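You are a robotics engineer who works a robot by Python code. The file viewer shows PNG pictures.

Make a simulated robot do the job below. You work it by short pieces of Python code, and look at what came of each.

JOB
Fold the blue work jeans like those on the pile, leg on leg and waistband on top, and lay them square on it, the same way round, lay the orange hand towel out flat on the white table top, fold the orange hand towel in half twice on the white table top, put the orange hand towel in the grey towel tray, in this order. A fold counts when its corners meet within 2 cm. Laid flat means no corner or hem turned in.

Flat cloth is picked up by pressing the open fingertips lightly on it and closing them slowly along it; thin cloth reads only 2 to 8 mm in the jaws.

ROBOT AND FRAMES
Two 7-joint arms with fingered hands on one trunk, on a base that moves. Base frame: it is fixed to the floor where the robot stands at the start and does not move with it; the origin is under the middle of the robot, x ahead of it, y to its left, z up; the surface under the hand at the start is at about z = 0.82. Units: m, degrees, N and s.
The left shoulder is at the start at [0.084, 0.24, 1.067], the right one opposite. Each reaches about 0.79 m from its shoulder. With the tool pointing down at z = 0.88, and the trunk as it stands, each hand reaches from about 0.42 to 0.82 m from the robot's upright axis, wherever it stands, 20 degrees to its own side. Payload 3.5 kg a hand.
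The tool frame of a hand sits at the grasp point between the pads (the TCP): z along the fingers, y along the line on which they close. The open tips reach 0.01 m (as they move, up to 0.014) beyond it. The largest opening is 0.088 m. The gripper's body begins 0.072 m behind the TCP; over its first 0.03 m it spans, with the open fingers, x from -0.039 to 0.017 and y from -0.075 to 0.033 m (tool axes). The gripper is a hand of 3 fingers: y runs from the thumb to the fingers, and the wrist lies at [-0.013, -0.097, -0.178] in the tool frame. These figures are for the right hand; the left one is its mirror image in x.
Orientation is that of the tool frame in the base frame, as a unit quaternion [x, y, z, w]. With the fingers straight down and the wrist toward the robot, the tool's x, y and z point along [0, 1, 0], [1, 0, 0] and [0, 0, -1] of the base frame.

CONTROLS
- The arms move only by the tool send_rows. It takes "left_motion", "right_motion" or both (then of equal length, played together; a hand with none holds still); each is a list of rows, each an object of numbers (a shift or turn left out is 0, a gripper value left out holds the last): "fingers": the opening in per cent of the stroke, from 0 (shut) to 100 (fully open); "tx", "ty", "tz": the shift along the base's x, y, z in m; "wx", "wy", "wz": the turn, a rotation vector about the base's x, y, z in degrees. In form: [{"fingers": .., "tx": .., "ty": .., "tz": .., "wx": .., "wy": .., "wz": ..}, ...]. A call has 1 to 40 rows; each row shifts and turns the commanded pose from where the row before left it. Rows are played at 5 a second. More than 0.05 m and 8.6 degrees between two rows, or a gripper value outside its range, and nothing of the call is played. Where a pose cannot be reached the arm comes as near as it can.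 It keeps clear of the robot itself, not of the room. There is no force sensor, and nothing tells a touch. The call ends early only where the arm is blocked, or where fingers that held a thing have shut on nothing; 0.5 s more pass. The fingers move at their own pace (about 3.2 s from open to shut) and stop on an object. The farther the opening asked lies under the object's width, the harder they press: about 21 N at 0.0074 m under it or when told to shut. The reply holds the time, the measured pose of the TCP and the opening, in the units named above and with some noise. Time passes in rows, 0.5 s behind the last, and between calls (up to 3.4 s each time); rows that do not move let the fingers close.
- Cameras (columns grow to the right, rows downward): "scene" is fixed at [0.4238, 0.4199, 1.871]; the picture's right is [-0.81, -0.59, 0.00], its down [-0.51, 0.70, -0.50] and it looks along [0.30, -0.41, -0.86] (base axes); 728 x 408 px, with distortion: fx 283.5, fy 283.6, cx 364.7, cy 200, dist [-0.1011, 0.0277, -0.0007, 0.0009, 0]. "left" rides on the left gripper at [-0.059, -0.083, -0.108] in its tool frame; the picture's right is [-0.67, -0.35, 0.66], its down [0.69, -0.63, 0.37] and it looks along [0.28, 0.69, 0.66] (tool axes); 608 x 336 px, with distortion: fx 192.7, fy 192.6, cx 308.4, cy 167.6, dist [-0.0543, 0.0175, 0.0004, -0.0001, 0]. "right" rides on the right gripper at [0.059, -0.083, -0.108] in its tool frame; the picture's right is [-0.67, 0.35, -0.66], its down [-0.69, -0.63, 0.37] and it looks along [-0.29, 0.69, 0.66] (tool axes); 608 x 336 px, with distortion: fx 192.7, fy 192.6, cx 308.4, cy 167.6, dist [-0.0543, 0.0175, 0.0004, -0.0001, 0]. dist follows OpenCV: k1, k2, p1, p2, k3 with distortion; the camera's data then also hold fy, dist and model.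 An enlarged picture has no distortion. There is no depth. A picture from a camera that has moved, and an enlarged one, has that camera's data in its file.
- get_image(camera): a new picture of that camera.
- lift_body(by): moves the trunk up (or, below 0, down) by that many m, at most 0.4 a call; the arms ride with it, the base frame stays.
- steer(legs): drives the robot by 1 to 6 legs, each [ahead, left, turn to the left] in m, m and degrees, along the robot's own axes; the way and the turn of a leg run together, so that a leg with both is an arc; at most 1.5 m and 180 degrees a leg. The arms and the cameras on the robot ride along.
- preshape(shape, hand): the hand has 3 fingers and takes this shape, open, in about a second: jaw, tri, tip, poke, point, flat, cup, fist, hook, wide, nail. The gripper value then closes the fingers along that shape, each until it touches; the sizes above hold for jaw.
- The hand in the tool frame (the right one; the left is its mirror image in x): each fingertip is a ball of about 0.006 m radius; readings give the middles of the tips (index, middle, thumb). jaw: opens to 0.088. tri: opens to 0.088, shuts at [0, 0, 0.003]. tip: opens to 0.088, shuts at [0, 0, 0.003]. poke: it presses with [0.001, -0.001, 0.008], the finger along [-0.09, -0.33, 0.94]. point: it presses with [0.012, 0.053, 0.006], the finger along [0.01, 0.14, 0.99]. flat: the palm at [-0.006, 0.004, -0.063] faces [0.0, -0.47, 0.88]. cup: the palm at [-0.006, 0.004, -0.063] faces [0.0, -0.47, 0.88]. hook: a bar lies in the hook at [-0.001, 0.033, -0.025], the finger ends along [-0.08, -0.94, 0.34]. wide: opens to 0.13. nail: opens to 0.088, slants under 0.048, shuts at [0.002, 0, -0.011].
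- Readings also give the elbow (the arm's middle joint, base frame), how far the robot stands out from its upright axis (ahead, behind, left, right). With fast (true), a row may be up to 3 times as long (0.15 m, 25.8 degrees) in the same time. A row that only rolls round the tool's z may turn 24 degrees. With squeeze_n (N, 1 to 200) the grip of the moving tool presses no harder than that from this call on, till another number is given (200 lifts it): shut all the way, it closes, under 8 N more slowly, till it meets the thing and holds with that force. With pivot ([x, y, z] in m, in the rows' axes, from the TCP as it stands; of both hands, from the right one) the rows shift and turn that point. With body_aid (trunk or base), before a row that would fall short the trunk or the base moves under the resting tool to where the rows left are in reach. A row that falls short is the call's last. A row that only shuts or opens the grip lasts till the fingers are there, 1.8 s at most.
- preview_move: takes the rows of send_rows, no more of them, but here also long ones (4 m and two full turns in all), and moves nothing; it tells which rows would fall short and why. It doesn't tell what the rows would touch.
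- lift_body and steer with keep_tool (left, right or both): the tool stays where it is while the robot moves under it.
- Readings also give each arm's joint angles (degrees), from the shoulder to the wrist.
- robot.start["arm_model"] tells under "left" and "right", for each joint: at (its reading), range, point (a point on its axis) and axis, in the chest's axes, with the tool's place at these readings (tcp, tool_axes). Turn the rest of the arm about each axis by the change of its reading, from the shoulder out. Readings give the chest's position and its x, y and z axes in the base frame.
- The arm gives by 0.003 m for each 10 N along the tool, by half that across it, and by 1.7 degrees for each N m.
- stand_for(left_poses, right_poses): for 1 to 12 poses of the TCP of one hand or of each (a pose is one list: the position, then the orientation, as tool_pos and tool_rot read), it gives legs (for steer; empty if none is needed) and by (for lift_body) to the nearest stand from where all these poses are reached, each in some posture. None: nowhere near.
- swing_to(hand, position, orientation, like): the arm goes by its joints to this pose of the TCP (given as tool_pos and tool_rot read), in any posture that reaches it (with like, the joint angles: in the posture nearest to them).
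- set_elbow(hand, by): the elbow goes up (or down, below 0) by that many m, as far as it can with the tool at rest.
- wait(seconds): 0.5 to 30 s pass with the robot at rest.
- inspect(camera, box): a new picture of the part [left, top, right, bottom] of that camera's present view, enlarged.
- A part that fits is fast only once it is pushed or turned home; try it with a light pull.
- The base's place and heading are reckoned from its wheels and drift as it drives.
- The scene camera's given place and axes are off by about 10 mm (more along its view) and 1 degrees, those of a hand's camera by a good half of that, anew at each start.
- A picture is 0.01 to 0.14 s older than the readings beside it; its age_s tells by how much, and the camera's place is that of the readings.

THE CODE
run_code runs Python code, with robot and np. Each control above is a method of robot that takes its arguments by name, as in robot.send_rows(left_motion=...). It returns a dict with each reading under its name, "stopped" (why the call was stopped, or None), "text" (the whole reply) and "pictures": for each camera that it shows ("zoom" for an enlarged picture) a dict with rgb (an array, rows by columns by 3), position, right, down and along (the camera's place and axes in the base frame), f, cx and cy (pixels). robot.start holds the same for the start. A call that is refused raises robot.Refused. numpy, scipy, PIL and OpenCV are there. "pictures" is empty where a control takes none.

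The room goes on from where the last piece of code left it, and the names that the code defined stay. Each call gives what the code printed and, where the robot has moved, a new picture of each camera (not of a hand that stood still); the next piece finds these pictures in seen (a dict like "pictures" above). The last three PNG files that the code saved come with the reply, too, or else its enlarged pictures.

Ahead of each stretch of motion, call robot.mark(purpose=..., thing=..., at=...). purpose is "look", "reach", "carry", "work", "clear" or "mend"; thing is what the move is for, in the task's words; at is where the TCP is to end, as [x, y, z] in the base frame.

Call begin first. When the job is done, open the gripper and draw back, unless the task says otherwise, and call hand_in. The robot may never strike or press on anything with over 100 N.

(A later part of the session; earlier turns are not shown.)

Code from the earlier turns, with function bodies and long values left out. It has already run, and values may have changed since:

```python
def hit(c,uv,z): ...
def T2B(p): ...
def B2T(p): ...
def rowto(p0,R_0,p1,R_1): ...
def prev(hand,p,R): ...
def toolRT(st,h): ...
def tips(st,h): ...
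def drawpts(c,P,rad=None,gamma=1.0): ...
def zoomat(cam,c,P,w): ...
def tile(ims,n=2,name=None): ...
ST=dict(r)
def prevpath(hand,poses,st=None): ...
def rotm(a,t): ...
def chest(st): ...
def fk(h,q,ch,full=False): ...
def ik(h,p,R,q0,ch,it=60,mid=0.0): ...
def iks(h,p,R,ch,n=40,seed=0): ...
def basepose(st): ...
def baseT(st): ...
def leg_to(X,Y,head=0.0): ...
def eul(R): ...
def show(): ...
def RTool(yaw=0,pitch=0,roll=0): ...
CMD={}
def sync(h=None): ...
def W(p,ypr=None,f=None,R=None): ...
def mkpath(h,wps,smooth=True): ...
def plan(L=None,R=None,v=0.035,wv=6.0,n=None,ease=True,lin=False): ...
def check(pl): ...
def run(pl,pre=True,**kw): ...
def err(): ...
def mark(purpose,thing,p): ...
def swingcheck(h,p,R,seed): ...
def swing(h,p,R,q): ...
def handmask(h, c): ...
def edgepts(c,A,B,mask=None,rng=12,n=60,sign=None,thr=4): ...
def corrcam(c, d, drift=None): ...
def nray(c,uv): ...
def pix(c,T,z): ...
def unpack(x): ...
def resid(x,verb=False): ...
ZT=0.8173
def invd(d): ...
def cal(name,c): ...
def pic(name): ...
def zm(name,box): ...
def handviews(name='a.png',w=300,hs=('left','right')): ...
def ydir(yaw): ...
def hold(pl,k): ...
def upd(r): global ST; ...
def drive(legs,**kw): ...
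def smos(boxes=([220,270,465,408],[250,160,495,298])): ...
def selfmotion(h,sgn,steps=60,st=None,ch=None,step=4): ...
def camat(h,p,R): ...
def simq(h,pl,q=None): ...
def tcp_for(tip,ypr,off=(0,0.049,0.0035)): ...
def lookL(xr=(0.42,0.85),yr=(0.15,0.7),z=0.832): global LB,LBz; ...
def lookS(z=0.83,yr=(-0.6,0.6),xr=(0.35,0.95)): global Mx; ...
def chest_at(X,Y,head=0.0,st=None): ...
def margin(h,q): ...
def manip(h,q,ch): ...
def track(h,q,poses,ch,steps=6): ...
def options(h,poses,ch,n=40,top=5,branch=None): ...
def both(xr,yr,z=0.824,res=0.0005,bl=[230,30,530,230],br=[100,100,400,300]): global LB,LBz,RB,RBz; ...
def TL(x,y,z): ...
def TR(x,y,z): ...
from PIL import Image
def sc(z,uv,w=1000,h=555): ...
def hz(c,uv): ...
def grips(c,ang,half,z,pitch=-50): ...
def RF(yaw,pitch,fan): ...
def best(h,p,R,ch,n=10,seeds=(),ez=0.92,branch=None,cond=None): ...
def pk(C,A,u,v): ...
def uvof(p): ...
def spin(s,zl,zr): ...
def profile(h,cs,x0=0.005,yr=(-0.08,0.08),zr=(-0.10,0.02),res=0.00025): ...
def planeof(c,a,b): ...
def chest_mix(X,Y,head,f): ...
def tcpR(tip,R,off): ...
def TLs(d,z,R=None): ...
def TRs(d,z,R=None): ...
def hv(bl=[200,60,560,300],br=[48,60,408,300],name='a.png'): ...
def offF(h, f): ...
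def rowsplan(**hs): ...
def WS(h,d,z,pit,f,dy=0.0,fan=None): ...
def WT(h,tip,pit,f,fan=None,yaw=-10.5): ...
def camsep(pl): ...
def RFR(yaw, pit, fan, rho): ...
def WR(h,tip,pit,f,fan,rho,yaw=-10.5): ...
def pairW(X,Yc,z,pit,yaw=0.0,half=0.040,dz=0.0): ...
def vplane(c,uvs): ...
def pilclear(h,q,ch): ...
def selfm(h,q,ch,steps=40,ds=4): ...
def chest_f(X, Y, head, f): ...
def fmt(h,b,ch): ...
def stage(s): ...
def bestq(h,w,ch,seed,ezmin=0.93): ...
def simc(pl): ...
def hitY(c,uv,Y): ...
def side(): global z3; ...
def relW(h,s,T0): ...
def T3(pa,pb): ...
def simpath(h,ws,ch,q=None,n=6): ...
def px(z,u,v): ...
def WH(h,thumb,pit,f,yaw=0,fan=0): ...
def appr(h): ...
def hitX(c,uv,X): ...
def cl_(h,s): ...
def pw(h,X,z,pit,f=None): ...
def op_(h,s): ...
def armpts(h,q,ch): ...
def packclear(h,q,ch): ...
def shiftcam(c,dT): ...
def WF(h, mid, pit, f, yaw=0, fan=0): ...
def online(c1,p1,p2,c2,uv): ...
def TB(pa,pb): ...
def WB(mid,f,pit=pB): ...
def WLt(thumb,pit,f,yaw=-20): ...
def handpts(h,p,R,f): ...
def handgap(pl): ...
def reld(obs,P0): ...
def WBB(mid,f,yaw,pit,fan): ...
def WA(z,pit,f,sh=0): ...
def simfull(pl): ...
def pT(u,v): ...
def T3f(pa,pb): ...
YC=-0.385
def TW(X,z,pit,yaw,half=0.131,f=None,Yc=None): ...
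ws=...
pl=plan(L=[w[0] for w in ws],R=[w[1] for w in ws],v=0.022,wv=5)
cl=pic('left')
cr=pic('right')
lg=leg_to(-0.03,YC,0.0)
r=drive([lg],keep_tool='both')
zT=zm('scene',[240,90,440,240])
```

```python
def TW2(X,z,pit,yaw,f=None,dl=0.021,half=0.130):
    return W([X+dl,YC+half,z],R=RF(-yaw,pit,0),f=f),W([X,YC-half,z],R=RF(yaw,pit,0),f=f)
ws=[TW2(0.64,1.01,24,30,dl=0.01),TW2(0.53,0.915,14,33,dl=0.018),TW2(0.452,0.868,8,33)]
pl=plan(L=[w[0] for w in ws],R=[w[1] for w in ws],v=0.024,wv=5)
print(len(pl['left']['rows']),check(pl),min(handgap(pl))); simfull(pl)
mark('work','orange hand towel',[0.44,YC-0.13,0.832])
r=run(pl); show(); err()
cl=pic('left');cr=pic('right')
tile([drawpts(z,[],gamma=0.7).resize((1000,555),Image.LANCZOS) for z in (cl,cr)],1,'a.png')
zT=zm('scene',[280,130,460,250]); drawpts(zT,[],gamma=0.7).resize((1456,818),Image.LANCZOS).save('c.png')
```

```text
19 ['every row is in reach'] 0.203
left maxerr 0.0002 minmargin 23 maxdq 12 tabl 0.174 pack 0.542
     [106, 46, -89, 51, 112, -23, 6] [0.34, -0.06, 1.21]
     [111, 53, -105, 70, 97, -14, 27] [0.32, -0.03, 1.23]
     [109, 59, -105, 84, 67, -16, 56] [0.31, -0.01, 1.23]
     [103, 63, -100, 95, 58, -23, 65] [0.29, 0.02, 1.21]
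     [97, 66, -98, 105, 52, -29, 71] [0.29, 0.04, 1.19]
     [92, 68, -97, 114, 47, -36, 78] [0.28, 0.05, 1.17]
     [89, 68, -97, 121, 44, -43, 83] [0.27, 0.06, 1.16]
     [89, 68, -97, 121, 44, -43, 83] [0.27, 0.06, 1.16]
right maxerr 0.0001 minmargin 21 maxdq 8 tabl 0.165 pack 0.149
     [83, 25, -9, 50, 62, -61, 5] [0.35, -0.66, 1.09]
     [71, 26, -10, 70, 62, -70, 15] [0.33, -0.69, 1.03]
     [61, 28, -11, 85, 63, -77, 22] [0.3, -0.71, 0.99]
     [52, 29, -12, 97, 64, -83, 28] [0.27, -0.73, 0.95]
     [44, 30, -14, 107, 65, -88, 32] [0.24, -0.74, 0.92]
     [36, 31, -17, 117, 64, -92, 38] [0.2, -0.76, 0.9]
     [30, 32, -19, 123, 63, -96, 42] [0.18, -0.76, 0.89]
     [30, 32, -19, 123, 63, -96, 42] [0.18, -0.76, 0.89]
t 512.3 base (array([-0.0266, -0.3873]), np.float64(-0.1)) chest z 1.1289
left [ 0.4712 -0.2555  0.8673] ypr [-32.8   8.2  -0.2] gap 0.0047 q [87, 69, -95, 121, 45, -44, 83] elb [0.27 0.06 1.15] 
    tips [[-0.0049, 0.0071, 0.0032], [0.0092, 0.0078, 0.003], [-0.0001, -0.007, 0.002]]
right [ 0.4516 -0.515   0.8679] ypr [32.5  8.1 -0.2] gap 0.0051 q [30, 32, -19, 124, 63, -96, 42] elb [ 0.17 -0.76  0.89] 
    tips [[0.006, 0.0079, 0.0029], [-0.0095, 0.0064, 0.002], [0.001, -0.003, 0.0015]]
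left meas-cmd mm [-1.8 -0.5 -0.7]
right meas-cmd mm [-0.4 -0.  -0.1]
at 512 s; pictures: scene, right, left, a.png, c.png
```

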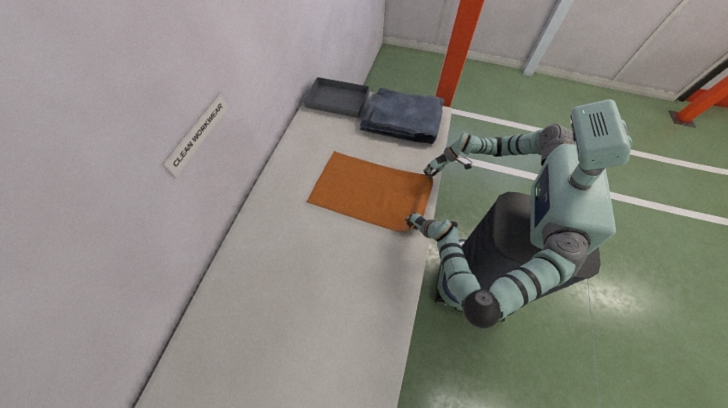

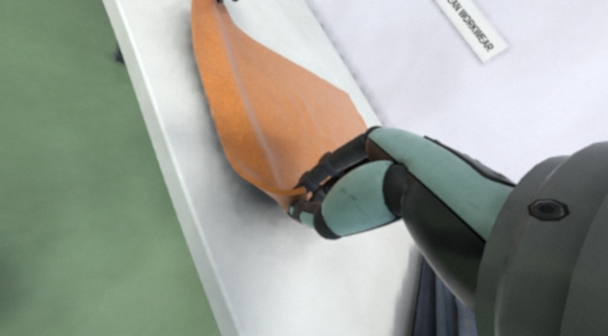

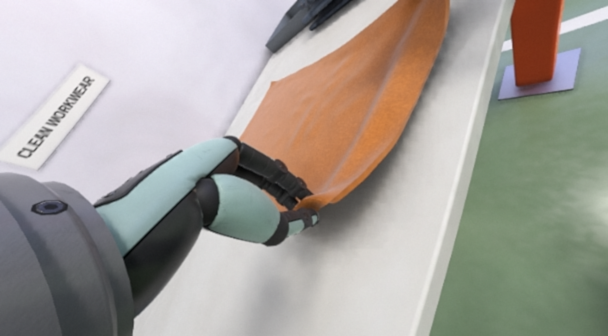

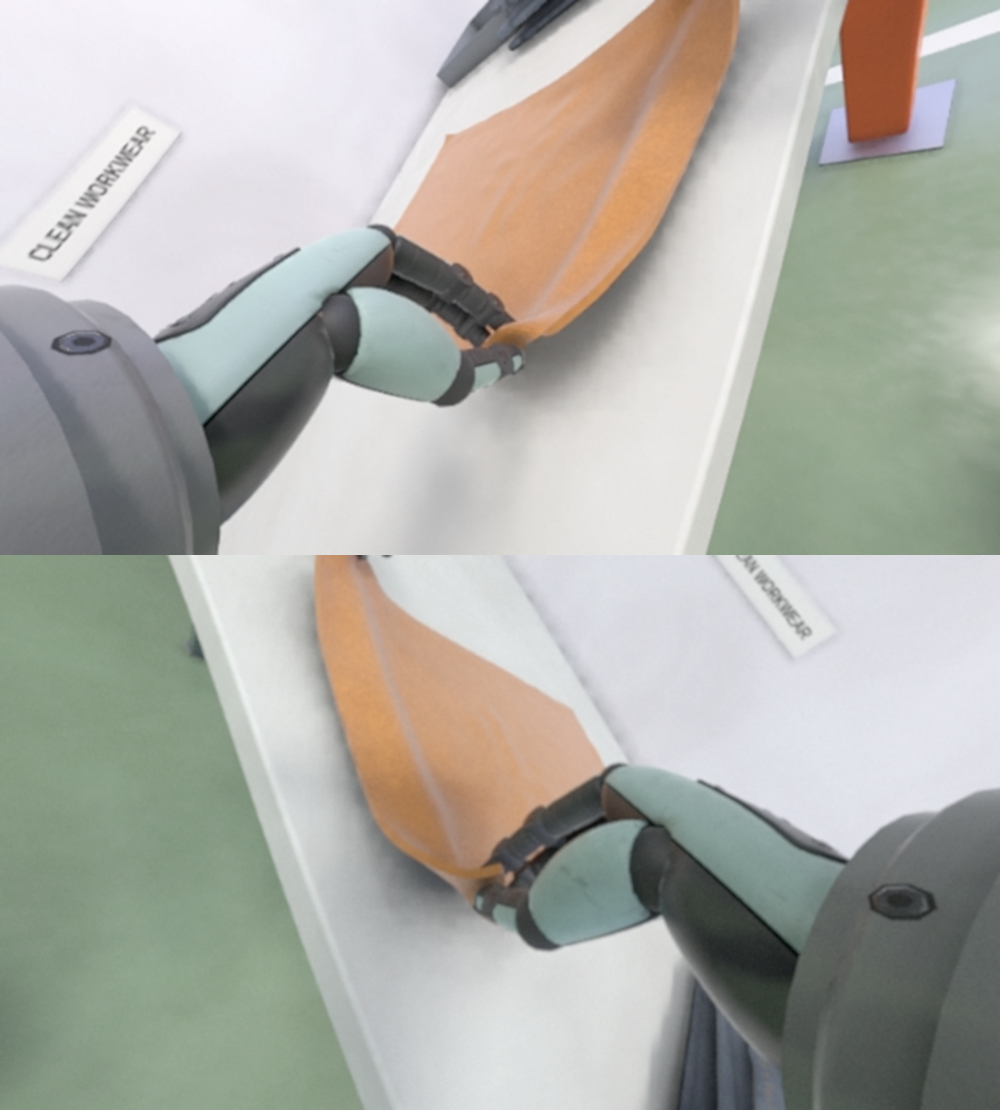

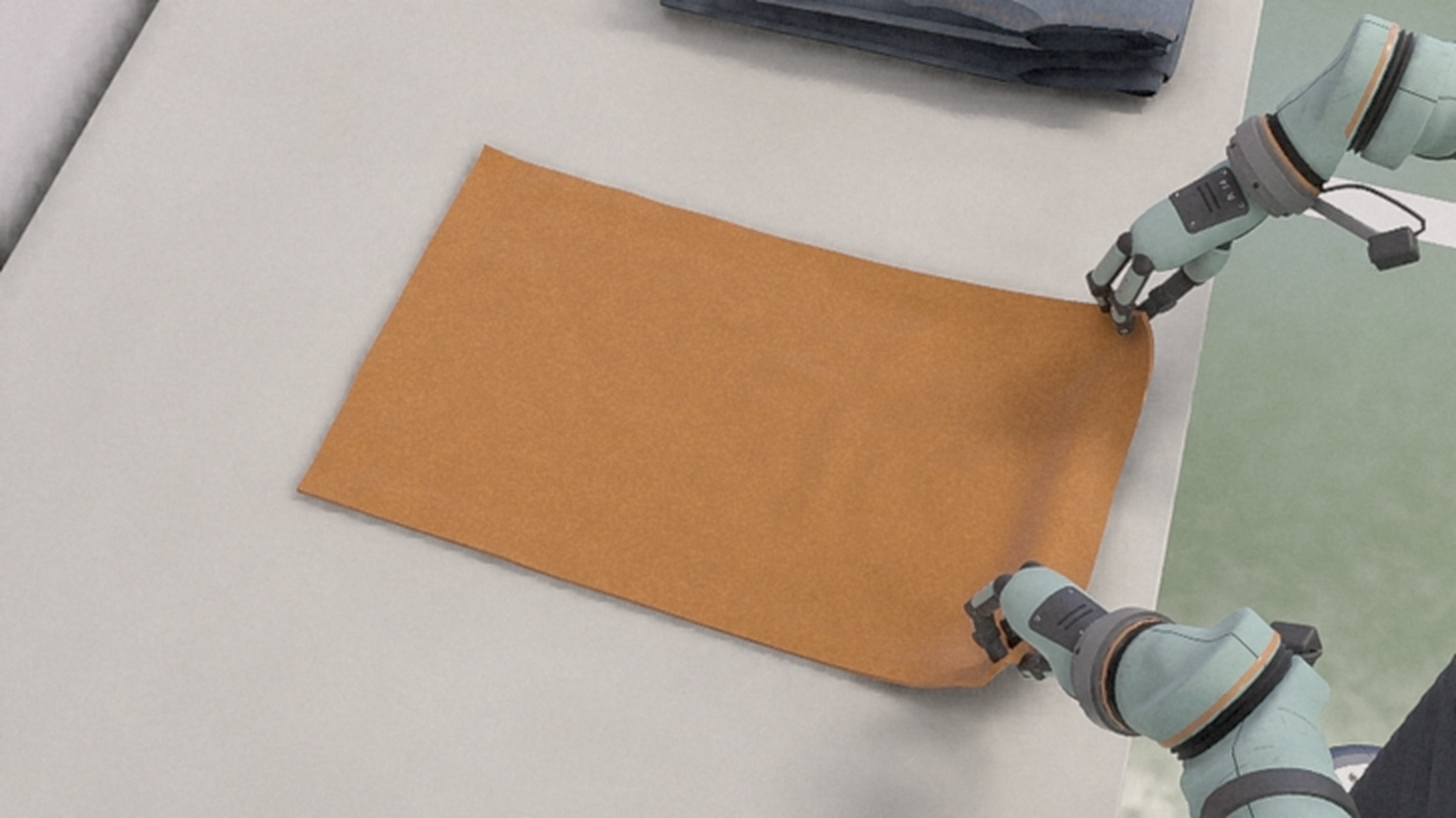

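```python
print('FL',B2T(hit(zT,pT(297,490),0.821)).round(4),'FR',B2T(hit(zT,pT(485,144),0.823)).round(4))
ws=[TW2(0.447,0.848,8,33,dl=0.019),TW2(0.447,0.834,8,33,dl=0.019)]
pl=plan(L=[w[0] for w in ws],R=[w[1] for w in ws],n=5)
r=run(pl); err()
M0={h:B2T(CMD[h][0]+CMD[h][1]@(offF(h,0)*[0.22,1,1])) for h in CMD}; print(M0)
YW={'left':-33,'right':33}
def rel(h,s): return WF(h,M0[h]+[0,0,0.001*s],8-9*s,52*s,YW[h],0)
ss=np.linspace(0,1,10)[1:]
pl=rowsplan(left=[rel('left',s) for s in ss],right=[rel('right',s) for s in ss])
for k in (0,4,8):
    p,R,f=pl['left']['p'][k],pl['left']['R'][k],pl['left']['f'][k]; print(B2T(p+R@np.array([0,-0.007-0.043*f/100,0.003])).round(4))
mark('clear','orange hand towel',[0.43,-0.525,0.865])
r=run(pl)
pl=plan(**{k:[W(B2T(CMD[h][0])+[0,0,0.035])] for k,h in (('L','left'),('R','right'))},n=4)
r=run(pl); show()
a,b=hv([200,100,480,300],[128,100,408,300])
zT=zm('scene',[280,130,460,250]); drawpts(zT,[],gamma=0.7).resize((1456,818),Image.LANCZOS).save('c.png')
```

```text
FL [ 0.9382 -0.2745  0.821 ] FR [ 0.9111 -0.5741  0.823 ]
left meas-cmd mm [-1.4  0.2 -0.7]
right meas-cmd mm [-0.3  0.4 -0.4]
{'left': array([ 0.47255436, -0.25689557,  0.83209012]), 'right': array([ 0.45355498, -0.51315649,  0.83228818])}
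[ 0.4564 -0.2487  0.8298]
[ 0.4395 -0.2378  0.8304]
[ 0.4227 -0.2269  0.8339]
t 517.7 base (array([-0.0266, -0.3873]), np.float64(-0.1)) chest z 1.1274
left [ 0.4462 -0.2436  0.8701] ypr [-32.8  -0.8  -0.3] gap 0.0439 q [95, 70, -101, 123, 61, -47, 76] elb [0.27 0.05 1.18] 
    tips [[-0.0053, 0.0279, 0.0032], [0.0097, 0.0289, 0.0026], [0.0006, -0.0294, 0.003]]
right [ 0.428  -0.5265  0.8704] ypr [32.6 -0.8 -0.1] gap 0.0445 q [34, 36, -21, 125, 75, -110, 53] elb [ 0.19 -0.77  0.9 ] 
    tips [[0.0052, 0.029, 0.0027], [-0.0092, 0.0289, 0.003], [0.0004, -0.0291, 0.0021]]
at 518 s; pictures: scene, right, left, a.png, c.png
```

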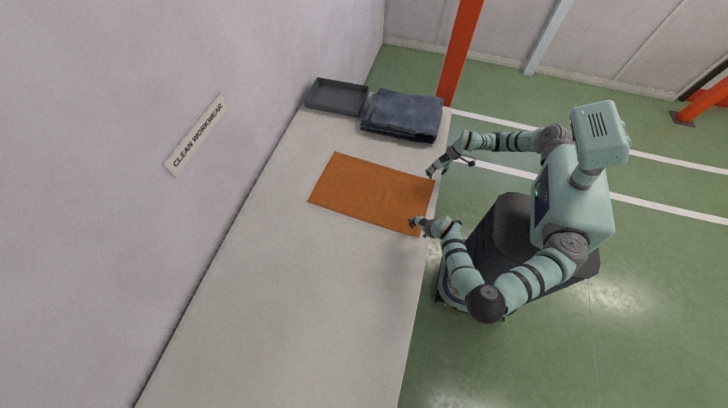

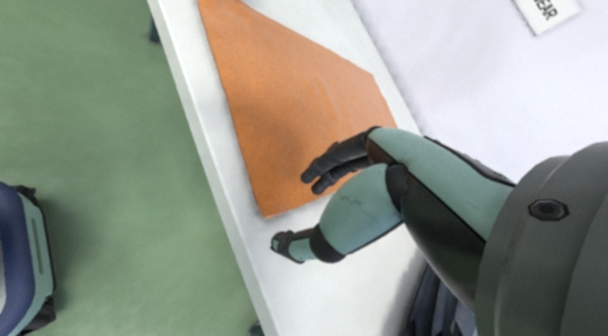

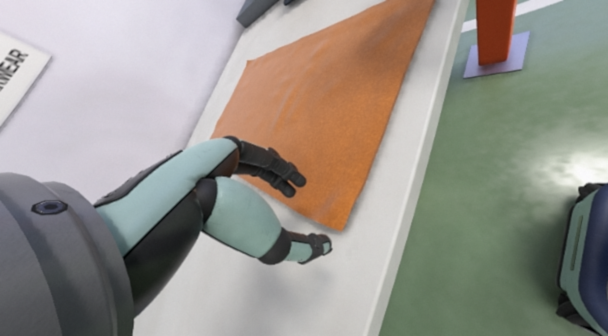

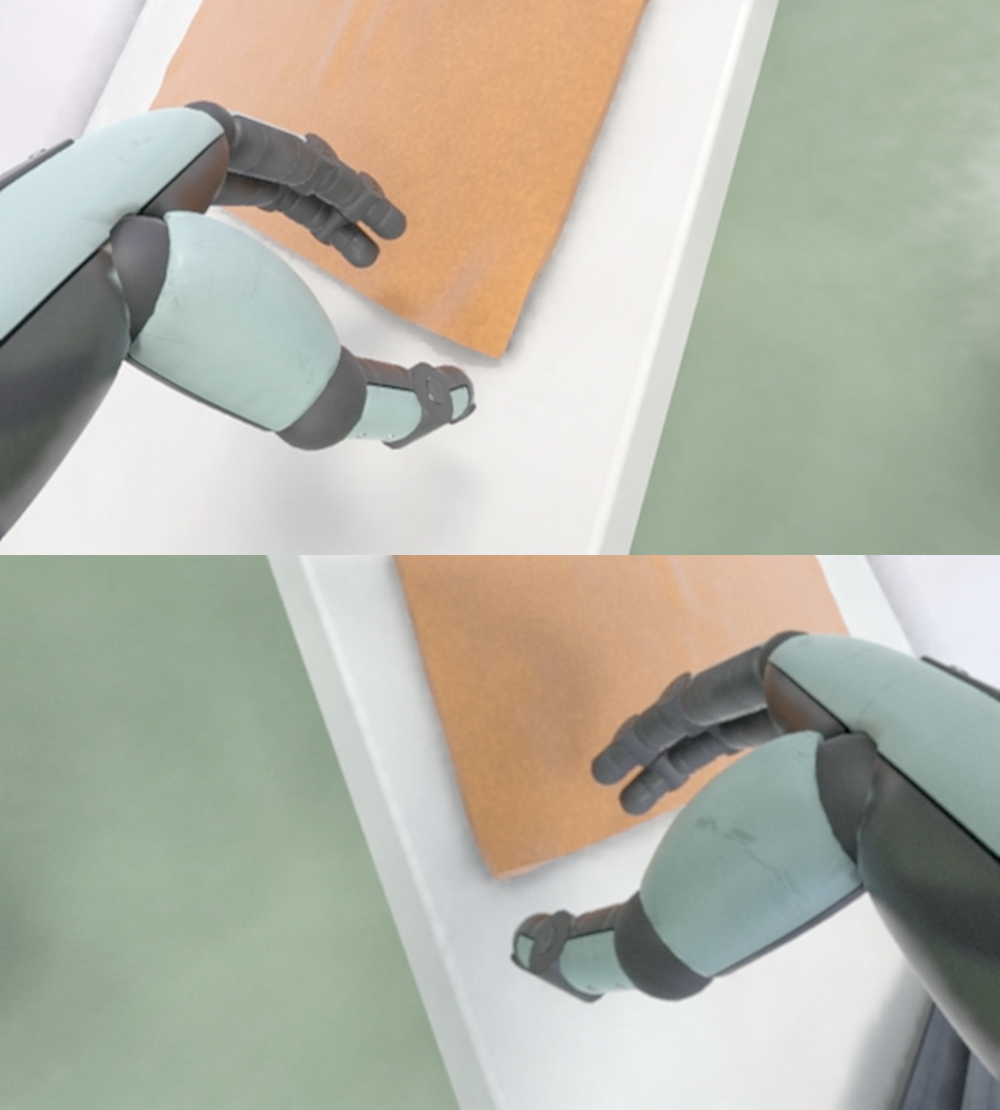

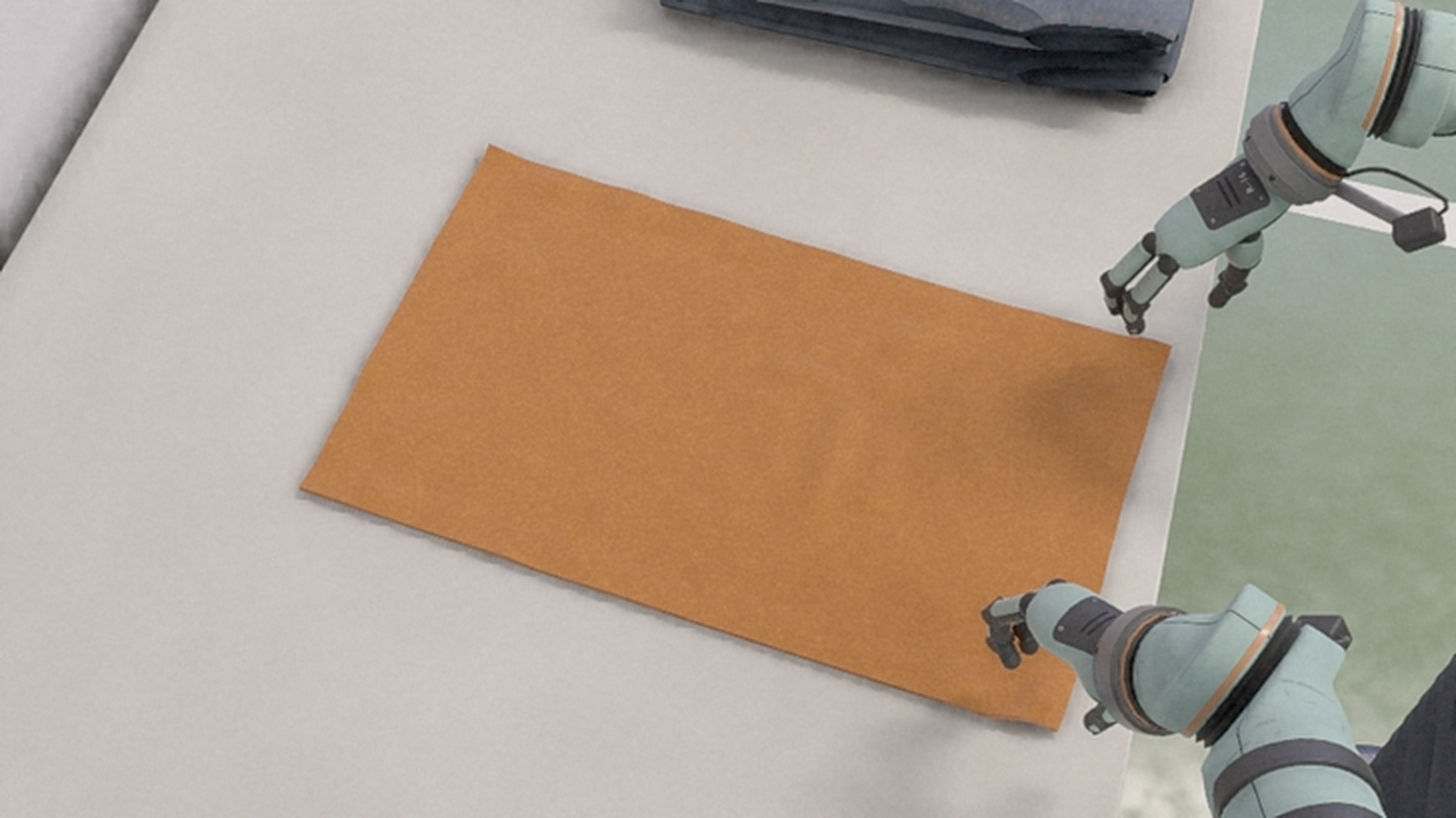

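```python
r=upd(robot.wait(seconds=2.0))
def omask(c):
    g=c['rgb'].astype(float); return (g[...,0]-g[...,2])/(g.sum(2)+20)>0.12
S={k:B2T(hit(zT,pT(*uv),z)) for k,uv,z in (('FL',(300,488),0.822),('FR',(489,144),0.823),('NR',(1172,346),0.823),('NL',(1057,729),0.822))}
for k in S: print(k,S[k].round(4))
print('sides',[round(float(np.linalg.norm(S[i]-S[j])),4) for i,j in (('FL','FR'),('FR','NR'),('NR','NL'),('NL','FL'))])
NL=B2T(hit(a,sc(a,(501,357)),0.8215)); NR=B2T(hit(b,sc(b,(496,876-555)),0.823)); print('odom',NL.round(4),NR.round(4),(NL-S['NL']).round(4),(NR-S['NR']).round(4))
print('edge',B2T(hit(a,sc(a,(655,340)),ZT)).round(4),B2T(hit(b,sc(b,(430,920-555)),ZT)).round(4))
print('hem pts',B2T(hit(a,sc(a,(640,20)),0.820)).round(4),B2T(hit(b,sc(b,(398,560-555)),0.820)).round(4))
```

```text
FL [ 0.9366 -0.2759  0.822 ]
FR [ 0.9083 -0.5748  0.823 ]
NR [ 0.4164 -0.5305  0.823 ]
NL [ 0.4447 -0.2393  0.822 ]
sides [0.3003, 0.4939, 0.2926, 0.4932]
odom [ 0.4403 -0.2345  0.8215] [ 0.4234 -0.5244  0.823 ] [-0.0044  0.0048 -0.0005] [0.007  0.0061 0.    ]
edge [ 0.3969 -0.2584  0.8173] [ 0.4001 -0.5291  0.8173]
hem pts [ 0.4331 -0.3643  0.82  ] [ 0.4298 -0.3993  0.82  ]
at 520 s; pictures: scene
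```

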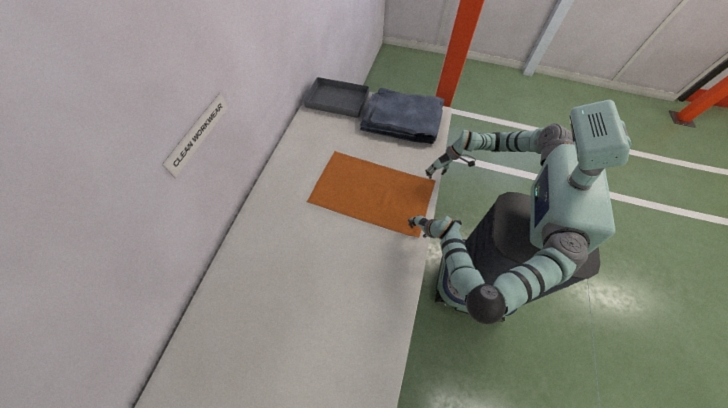

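```python
u=(NR-NL)/np.linalg.norm(NR-NL); u[2]=0
YW={'left':-10,'right':2}; HP={'left':NL+0.021*u,'right':NR-0.021*u}
def dv(y): return np.array([np.cos(np.radians(y)),np.sin(np.radians(y)),0])
TP={h:HP[h]-0.010*dv(YW[h]) for h in HP}; print(TP)
def WP(h,z,pit,f,sh=0):
    t=TP[h]+sh*dv(YW[h]); return WH(h,[t[0],t[1],z],pit,f,YW[h],0)
pl=plan(L=[WP('left',0.845,5,41,-0.001),WP('left',0.8245,5,41)],R=[WP('right',0.845,5,41,-0.001),WP('right',0.8245,5,41)],v=0.012,wv=6)
print(len(pl['left']['rows']),check(pl)); simfull(pl)
mark('reach','orange hand towel',B2T(pl['right']['p'][-1]))
r=run(pl); show(); err()
a,b=hv([240,130,400,270],[208,130,368,270])
print({k:v for k,v in ST.items() if 'out' in k or 'stand' in k})
```

```text
{'left': array([ 0.42922602, -0.25373031,  0.8215    ]), 'right': array([ 0.41460365, -0.50383269,  0.823     ])}
9 ['every row is in reach']
left maxerr 0.0002 minmargin 19 maxdq 9 tabl 0.141 pack 0.511
     [95, 69, -101, 123, 60, -48, 78] [0.27, 0.05, 1.18]
     [94, 68, -100, 123, 58, -51, 84] [0.28, 0.05, 1.18]
     [92, 67, -98, 124, 55, -56, 93] [0.28, 0.05, 1.17]
     [91, 65, -97, 125, 53, -62, 100] [0.28, 0.04, 1.16]
     [89, 63, -97, 125, 52, -67, 108] [0.29, 0.04, 1.15]
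     [88, 62, -96, 125, 50, -72, 115] [0.29, 0.03, 1.14]
     [87, 60, -97, 125, 49, -74, 117] [0.3, 0.03, 1.14]
     [85, 60, -97, 124, 48, -74, 117] [0.3, 0.03, 1.13]
     [85, 59, -97, 123, 47, -73, 118] [0.3, 0.03, 1.13]
     [85, 59, -97, 123, 47, -73, 118] [0.3, 0.03, 1.13]
right maxerr 0.0002 minmargin 18 maxdq 6 tabl 0.144 pack 0.201
     [34, 35, -21, 125, 73, -110, 55] [0.19, -0.77, 0.9]
     [34, 33, -23, 125, 69, -111, 60] [0.19, -0.76, 0.9]
     [34, 31, -24, 126, 64, -114, 66] [0.19, -0.75, 0.89]
     [33, 29, -26, 126, 59, -116, 72] [0.19, -0.74, 0.89]
     [33, 26, -28, 126, 53, -118, 77] [0.19, -0.73, 0.88]
     [32, 24, -29, 125, 48, -120, 82] [0.18, -0.72, 0.87]
     [31, 24, -30, 125, 45, -118, 83] [0.18, -0.72, 0.87]
     [31, 25, -31, 124, 43, -116, 83] [0.18, -0.72, 0.87]
     [30, 25, -32, 123, 42, -114, 83] [0.17, -0.73, 0.87]
     [30, 25, -32, 123, 42, -114, 83] [0.17, -0.73, 0.87]
t 521.8 base (array([-0.0266, -0.3872]), np.float64(-0.1)) chest z 1.1279
left [ 0.4502 -0.2582  0.8321] ypr [-10.2   5.1  -0.2] gap 0.0353 q [84, 60, -96, 124, 47, -74, 117] elb [0.29 0.03 1.12] 
    tips [[-0.0049, 0.024, 0.0037], [0.009, 0.0234, 0.0021], [-0.0007, -0.024, 0.0022]]
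right [ 0.4369 -0.502   0.8321] ypr [ 1.9  5.1 -0.2] gap 0.0363 q [30, 25, -32, 124, 42, -116, 83] elb [ 0.17 -0.72  0.87] 
    tips [[0.0048, 0.0245, 0.0027], [-0.0094, 0.0242, 0.0025], [-0.0005, -0.0234, 0.0023]]
left meas-cmd mm [-3.  -0.3  3. ]
right meas-cmd mm [-2.   0.9  3. ]
{'right hand out of reach, approached as far as the arm can': "row 1 (row 1: the arm would meet the robot's body; short by 0.028 m and 0.0 degrees)", 'stands out': [0.53, 0.26, 0.49, 0.41], "left joints allow a turn about the tool's z of": [340.0, -40.0], "right joints allow a turn about the tool's z of": [50.0, -310.0], 'left hand out of reach, approached as far as the arm can': 'row 1'}
at 522 s; pictures: scene, right, left, a.png
```

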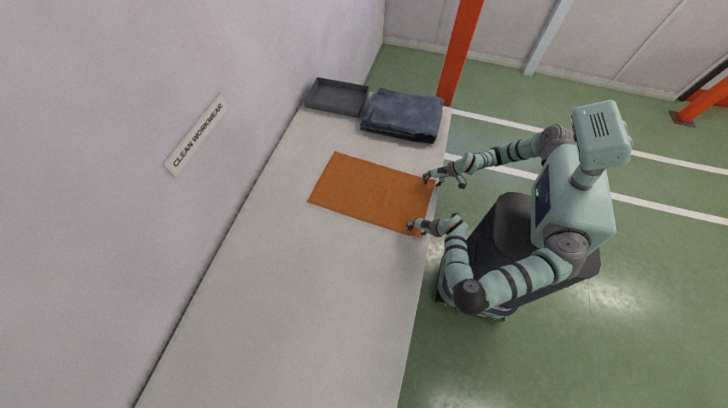

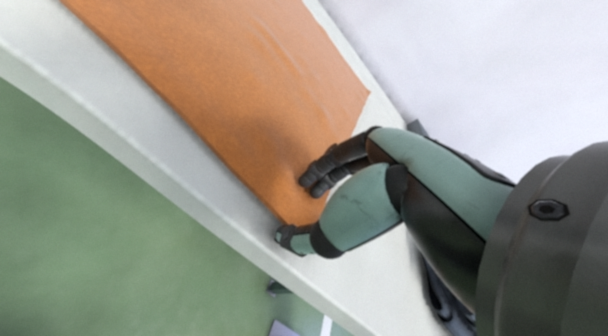

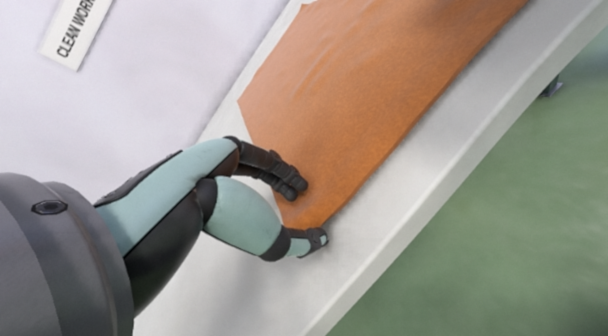

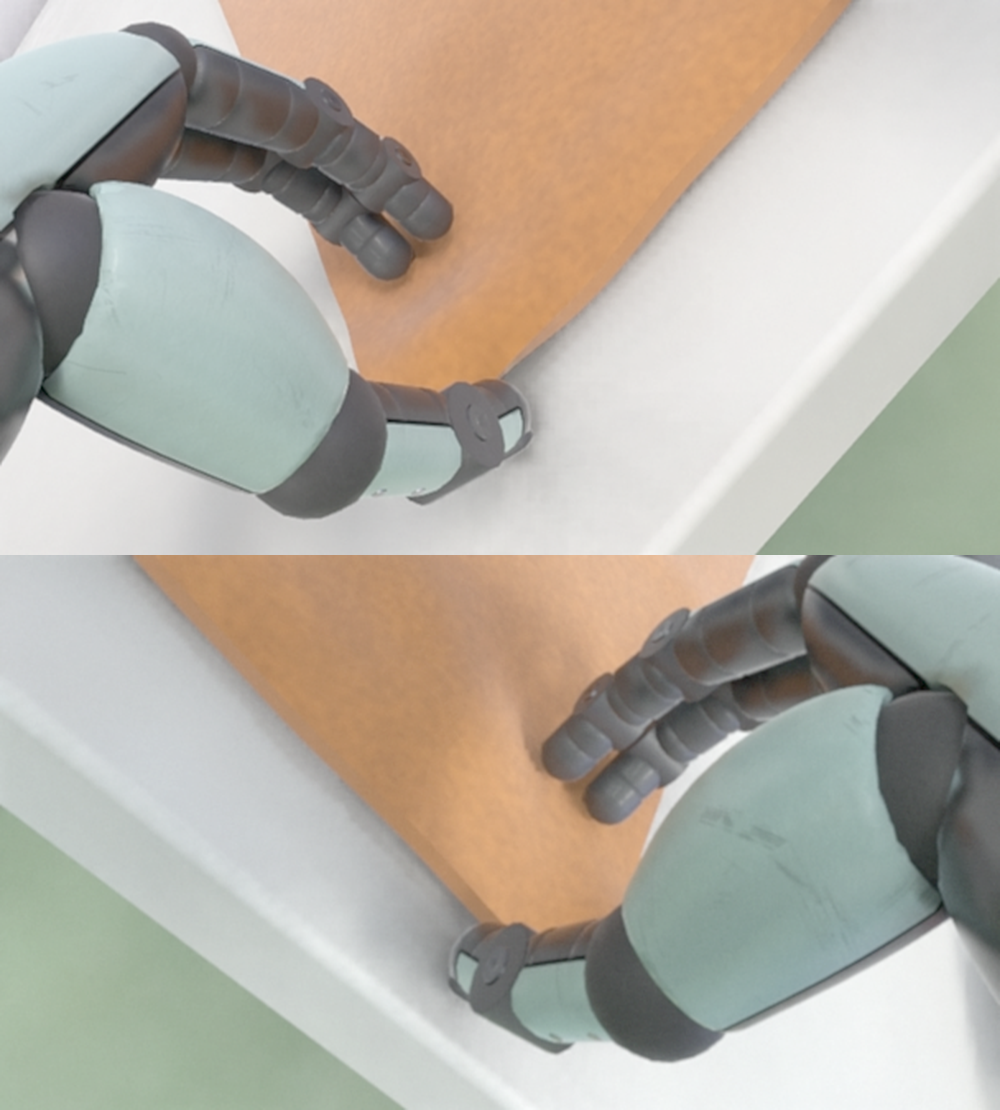

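```python
TIPS0={h:B2T(tips(ST,h)) for h in ('left','right')}; print({h:TIPS0[h].round(4).tolist() for h in TIPS0})
ss=np.linspace(0,1,11)[1:]
pl=hold(rowsplan(**{h:[WP(h,0.8245+0.0005*s,5+4*min(1,s*1.5),41*(1-s),0.002*s) for s in ss] for h in ('left','right')}),3)
mark('reach','orange hand towel',B2T(pl['right']['p'][-1]))
r=run(pl,squeeze_n=14); show(); err()
a,b=hv([240,130,400,270],[208,130,368,270])
zT=zm('scene',[280,130,460,250]); drawpts(zT,[],gamma=0.7).resize((1456,818),Image.LANCZOS).save('c.png')
```

```text
{'left': [[0.4732, -0.2674, 0.8306], [0.4749, -0.2536, 0.8321], [0.4268, -0.2547, 0.8278]], 'right': [[0.4614, -0.4964, 0.8316], [0.4615, -0.5106, 0.8318], [0.4138, -0.5033, 0.8277]]}
t 524.4 base (array([-0.0266, -0.3873]), np.float64(-0.1)) chest z 1.1298
left [ 0.4366 -0.2567  0.8297] ypr [-10.    9.4  -0.2] gap 0.0122 q [80, 60, -96, 128, 40, -80, 124] elb [0.29 0.04 1.11] 
    tips [[-0.0035, 0.0097, 0.0022], [0.0105, 0.0115, 0.0016], [-0.001, -0.0043, -0.0003]]
right [ 0.4226 -0.5033  0.8301] ypr [ 1.7  9.1 -0.2] gap 0.0116 q [26, 26, -35, 128, 35, -112, 83] elb [ 0.15 -0.73  0.87] 
    tips [[0.0055, 0.0108, 0.0021], [-0.0093, 0.0087, 0.002], [0.0012, -0.0039, 0.0003]]
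left meas-cmd mm [-1.  -1.4  1.1]
right meas-cmd mm [-0.5  0.3  1.5]
at 524 s; pictures: scene, right, left, a.png, c.png
```

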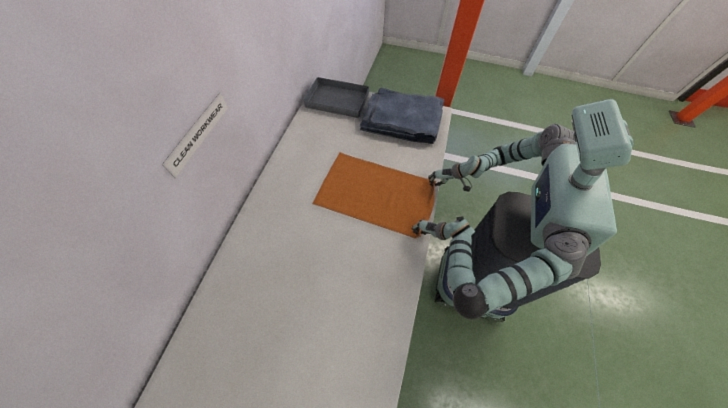

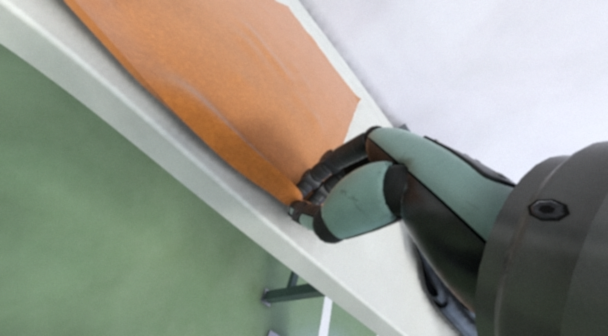

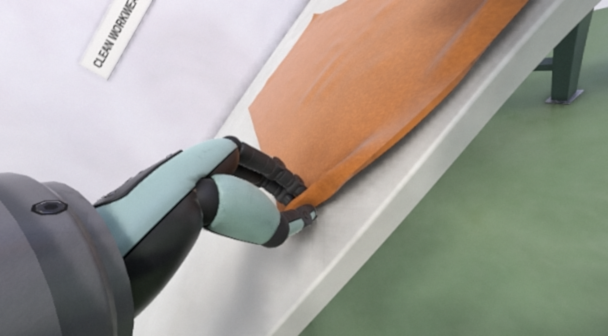

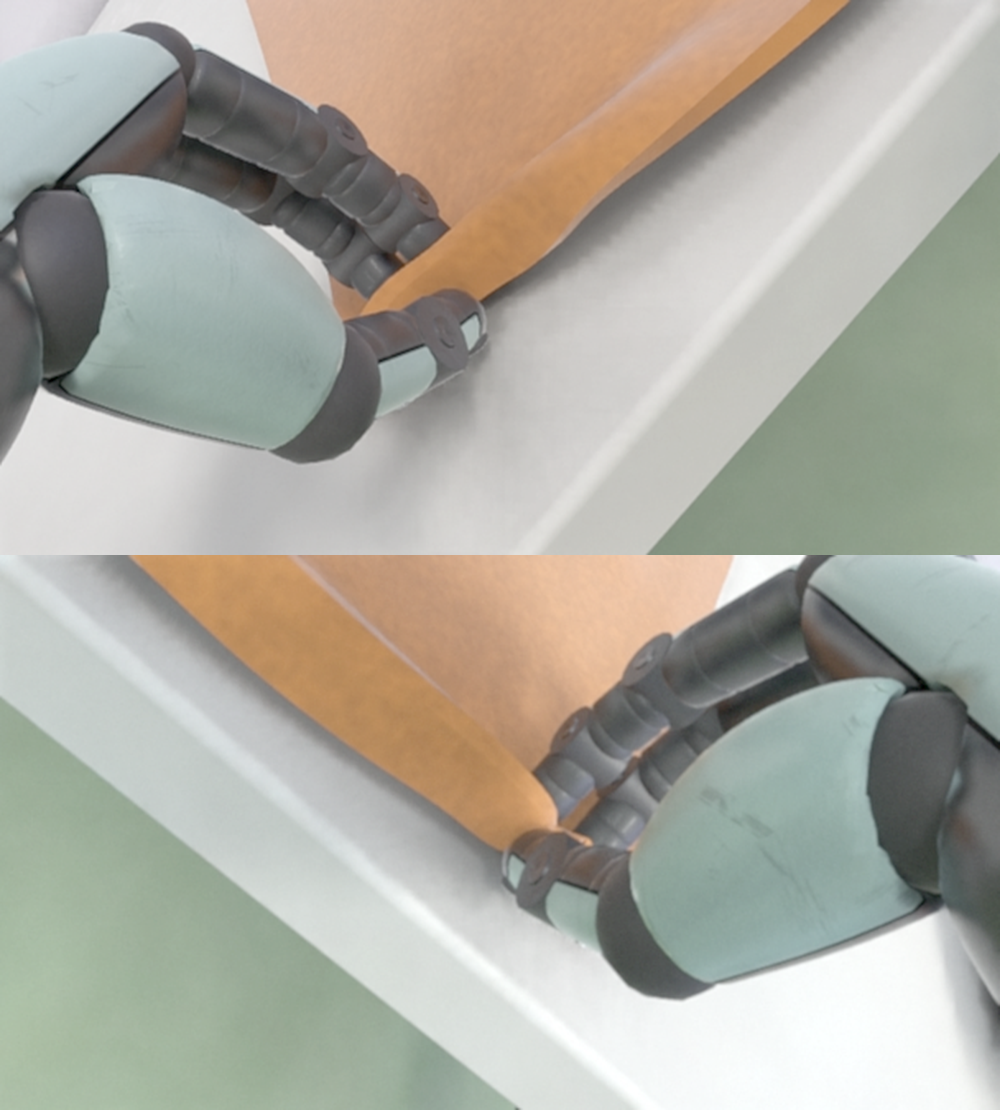

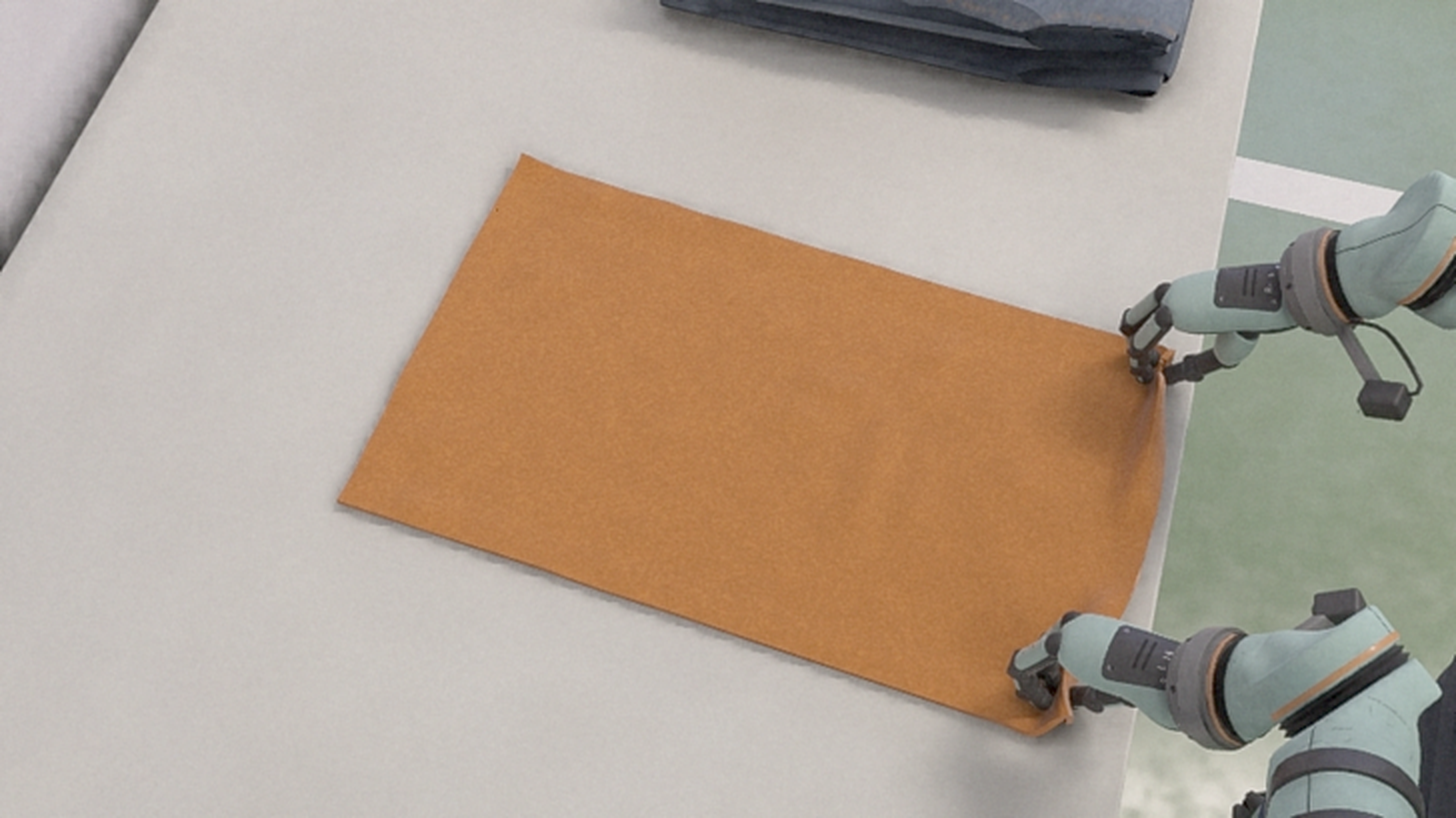

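```python
S['FL']=B2T(hit(zT,pT(338,501),0.822)); S['FR']=B2T(hit(zT,pT(522,153),0.823)); print(S['FL'].round(4),S['FR'].round(4))
ax=dv(-4.6); P0={h:B2T(CMD[h][0]) for h in CMD}
def FW(h,s,z,pit,yaw=None,f=None,dy=0): 
    p=P0[h]+s*ax; return W([p[0],p[1]+dy,z],R=RF(YW[h] if yaw is None else yaw,pit,0),f=f)
path=[(0.012,0.86,12),(0.07,0.925,16),(0.15,0.98,16),(0.215,0.993,14),(0.275,0.965,10)]
pl=plan(L=[FW('left',*p) for p in path],R=[FW('right',*p) for p in path],v=0.024,wv=5)
print(len(pl['left']['rows']),check(pl)); simfull(pl)
mark('work','orange hand towel',P0['right']+0.429*ax+[0,0,0.012])
r=run(pl); show(); err()
zT=zm('scene',[280,130,460,250]); drawpts(zT,[],gamma=0.7).resize((1456,818),Image.LANCZOS).save('c.png')
ch=chest_at(0.17,-0.27,0,ST)
for h in ('left','right'):
    print(h,simpath(h,[FW(h,0.275,0.965,10),FW(h,0.429,0.842,-5)],ch,np.array(ST[h+'_joint angles'])))
```

```text
[ 0.91   -0.2733  0.822 ] [ 0.8833 -0.5732  0.823 ]
17 ['every row is in reach']
left maxerr 0.0001 minmargin 15 maxdq 10 tabl 0.147 pack 0.521
     [81, 61, -96, 128, 40, -78, 123] [0.29, 0.04, 1.12]
     [87, 63, -93, 128, 44, -77, 119] [0.29, 0.04, 1.15]
     [93, 63, -91, 120, 50, -70, 111] [0.29, 0.03, 1.18]
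     [99, 60, -90, 106, 59, -62, 99] [0.3, 0.01, 1.19]
     [102, 52, -91, 86, 70, -54, 81] [0.32, -0.03, 1.2]
     [100, 40, -90, 60, 83, -48, 60] [0.34, -0.08, 1.17]
     [99, 38, -90, 56, 85, -48, 56] [0.35, -0.09, 1.17]
right maxerr 0.0001 minmargin 15 maxdq 8 tabl 0.153 pack 0.173
     [27, 27, -34, 128, 36, -111, 83] [0.16, -0.73, 0.87]
     [34, 25, -29, 128, 40, -116, 82] [0.19, -0.72, 0.88]
     [43, 25, -24, 121, 45, -116, 79] [0.23, -0.72, 0.91]
     [53, 26, -21, 109, 49, -112, 74] [0.27, -0.71, 0.95]
     [63, 26, -21, 90, 49, -101, 65] [0.31, -0.69, 0.99]
     [71, 24, -23, 67, 48, -87, 55] [0.33, -0.67, 1.02]
     [72, 24, -23, 64, 47, -85, 53] [0.33, -0.67, 1.03]
t 528.9 base (array([-0.0266, -0.3873]), np.float64(-0.1)) chest z 1.1288
left [ 0.7112 -0.2778  0.9641] ypr [-9.9 10.3 -0.2] gap 0.011 q [100, 40, -90, 60, 83, -48, 60] elb [ 0.35 -0.09  1.17] 
    tips [[-0.0048, 0.0101, 0.003], [0.0095, 0.0101, 0.0018], [-0.001, -0.0043, -0.0003]]
right [ 0.6972 -0.5251  0.9646] ypr [ 1.8 10.3 -0.3] gap 0.0078 q [71, 23, -22, 67, 46, -88, 54] elb [ 0.33 -0.67  1.02] 
    tips [[0.0045, 0.0098, 0.0037], [-0.0086, 0.007, 0.0024], [0.0012, -0.0039, 0.0003]]
left meas-cmd mm [-0.5 -0.5 -0.9]
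right meas-cmd mm [-0.1  0.5 -0.4]
left [(array([109.,  41., -94., 107.,  72., -78., 117.]), 'elb', array([0.54, 0.02, 1.22]), 'm', 37, 'pil', 0.904, 'e', 0.0), (array([ 94.,   0., -85.,  11.,  99., -56.,  40.]), 'elb', array([ 0.53, -0.15,  1.08]), 'm', 9, 'pil', 0.938, 'e', 0.0023)]
right [(array([  37.,   40.,   -4.,  123.,   70., -118.,   70.]), 'elb', array([ 0.4 , -0.68,  0.93]), 'm', 21, 'pil', 0.48, 'e', 0.0), (array([ 58.,  30., -14.,  61.,  56., -87.,  37.]), 'elb', array([ 0.49, -0.6 ,  0.98]), 'm', 52, 'pil', 0.556, 'e', 0.0001)]
at 529 s; pictures: scene, right, left, c.png
```

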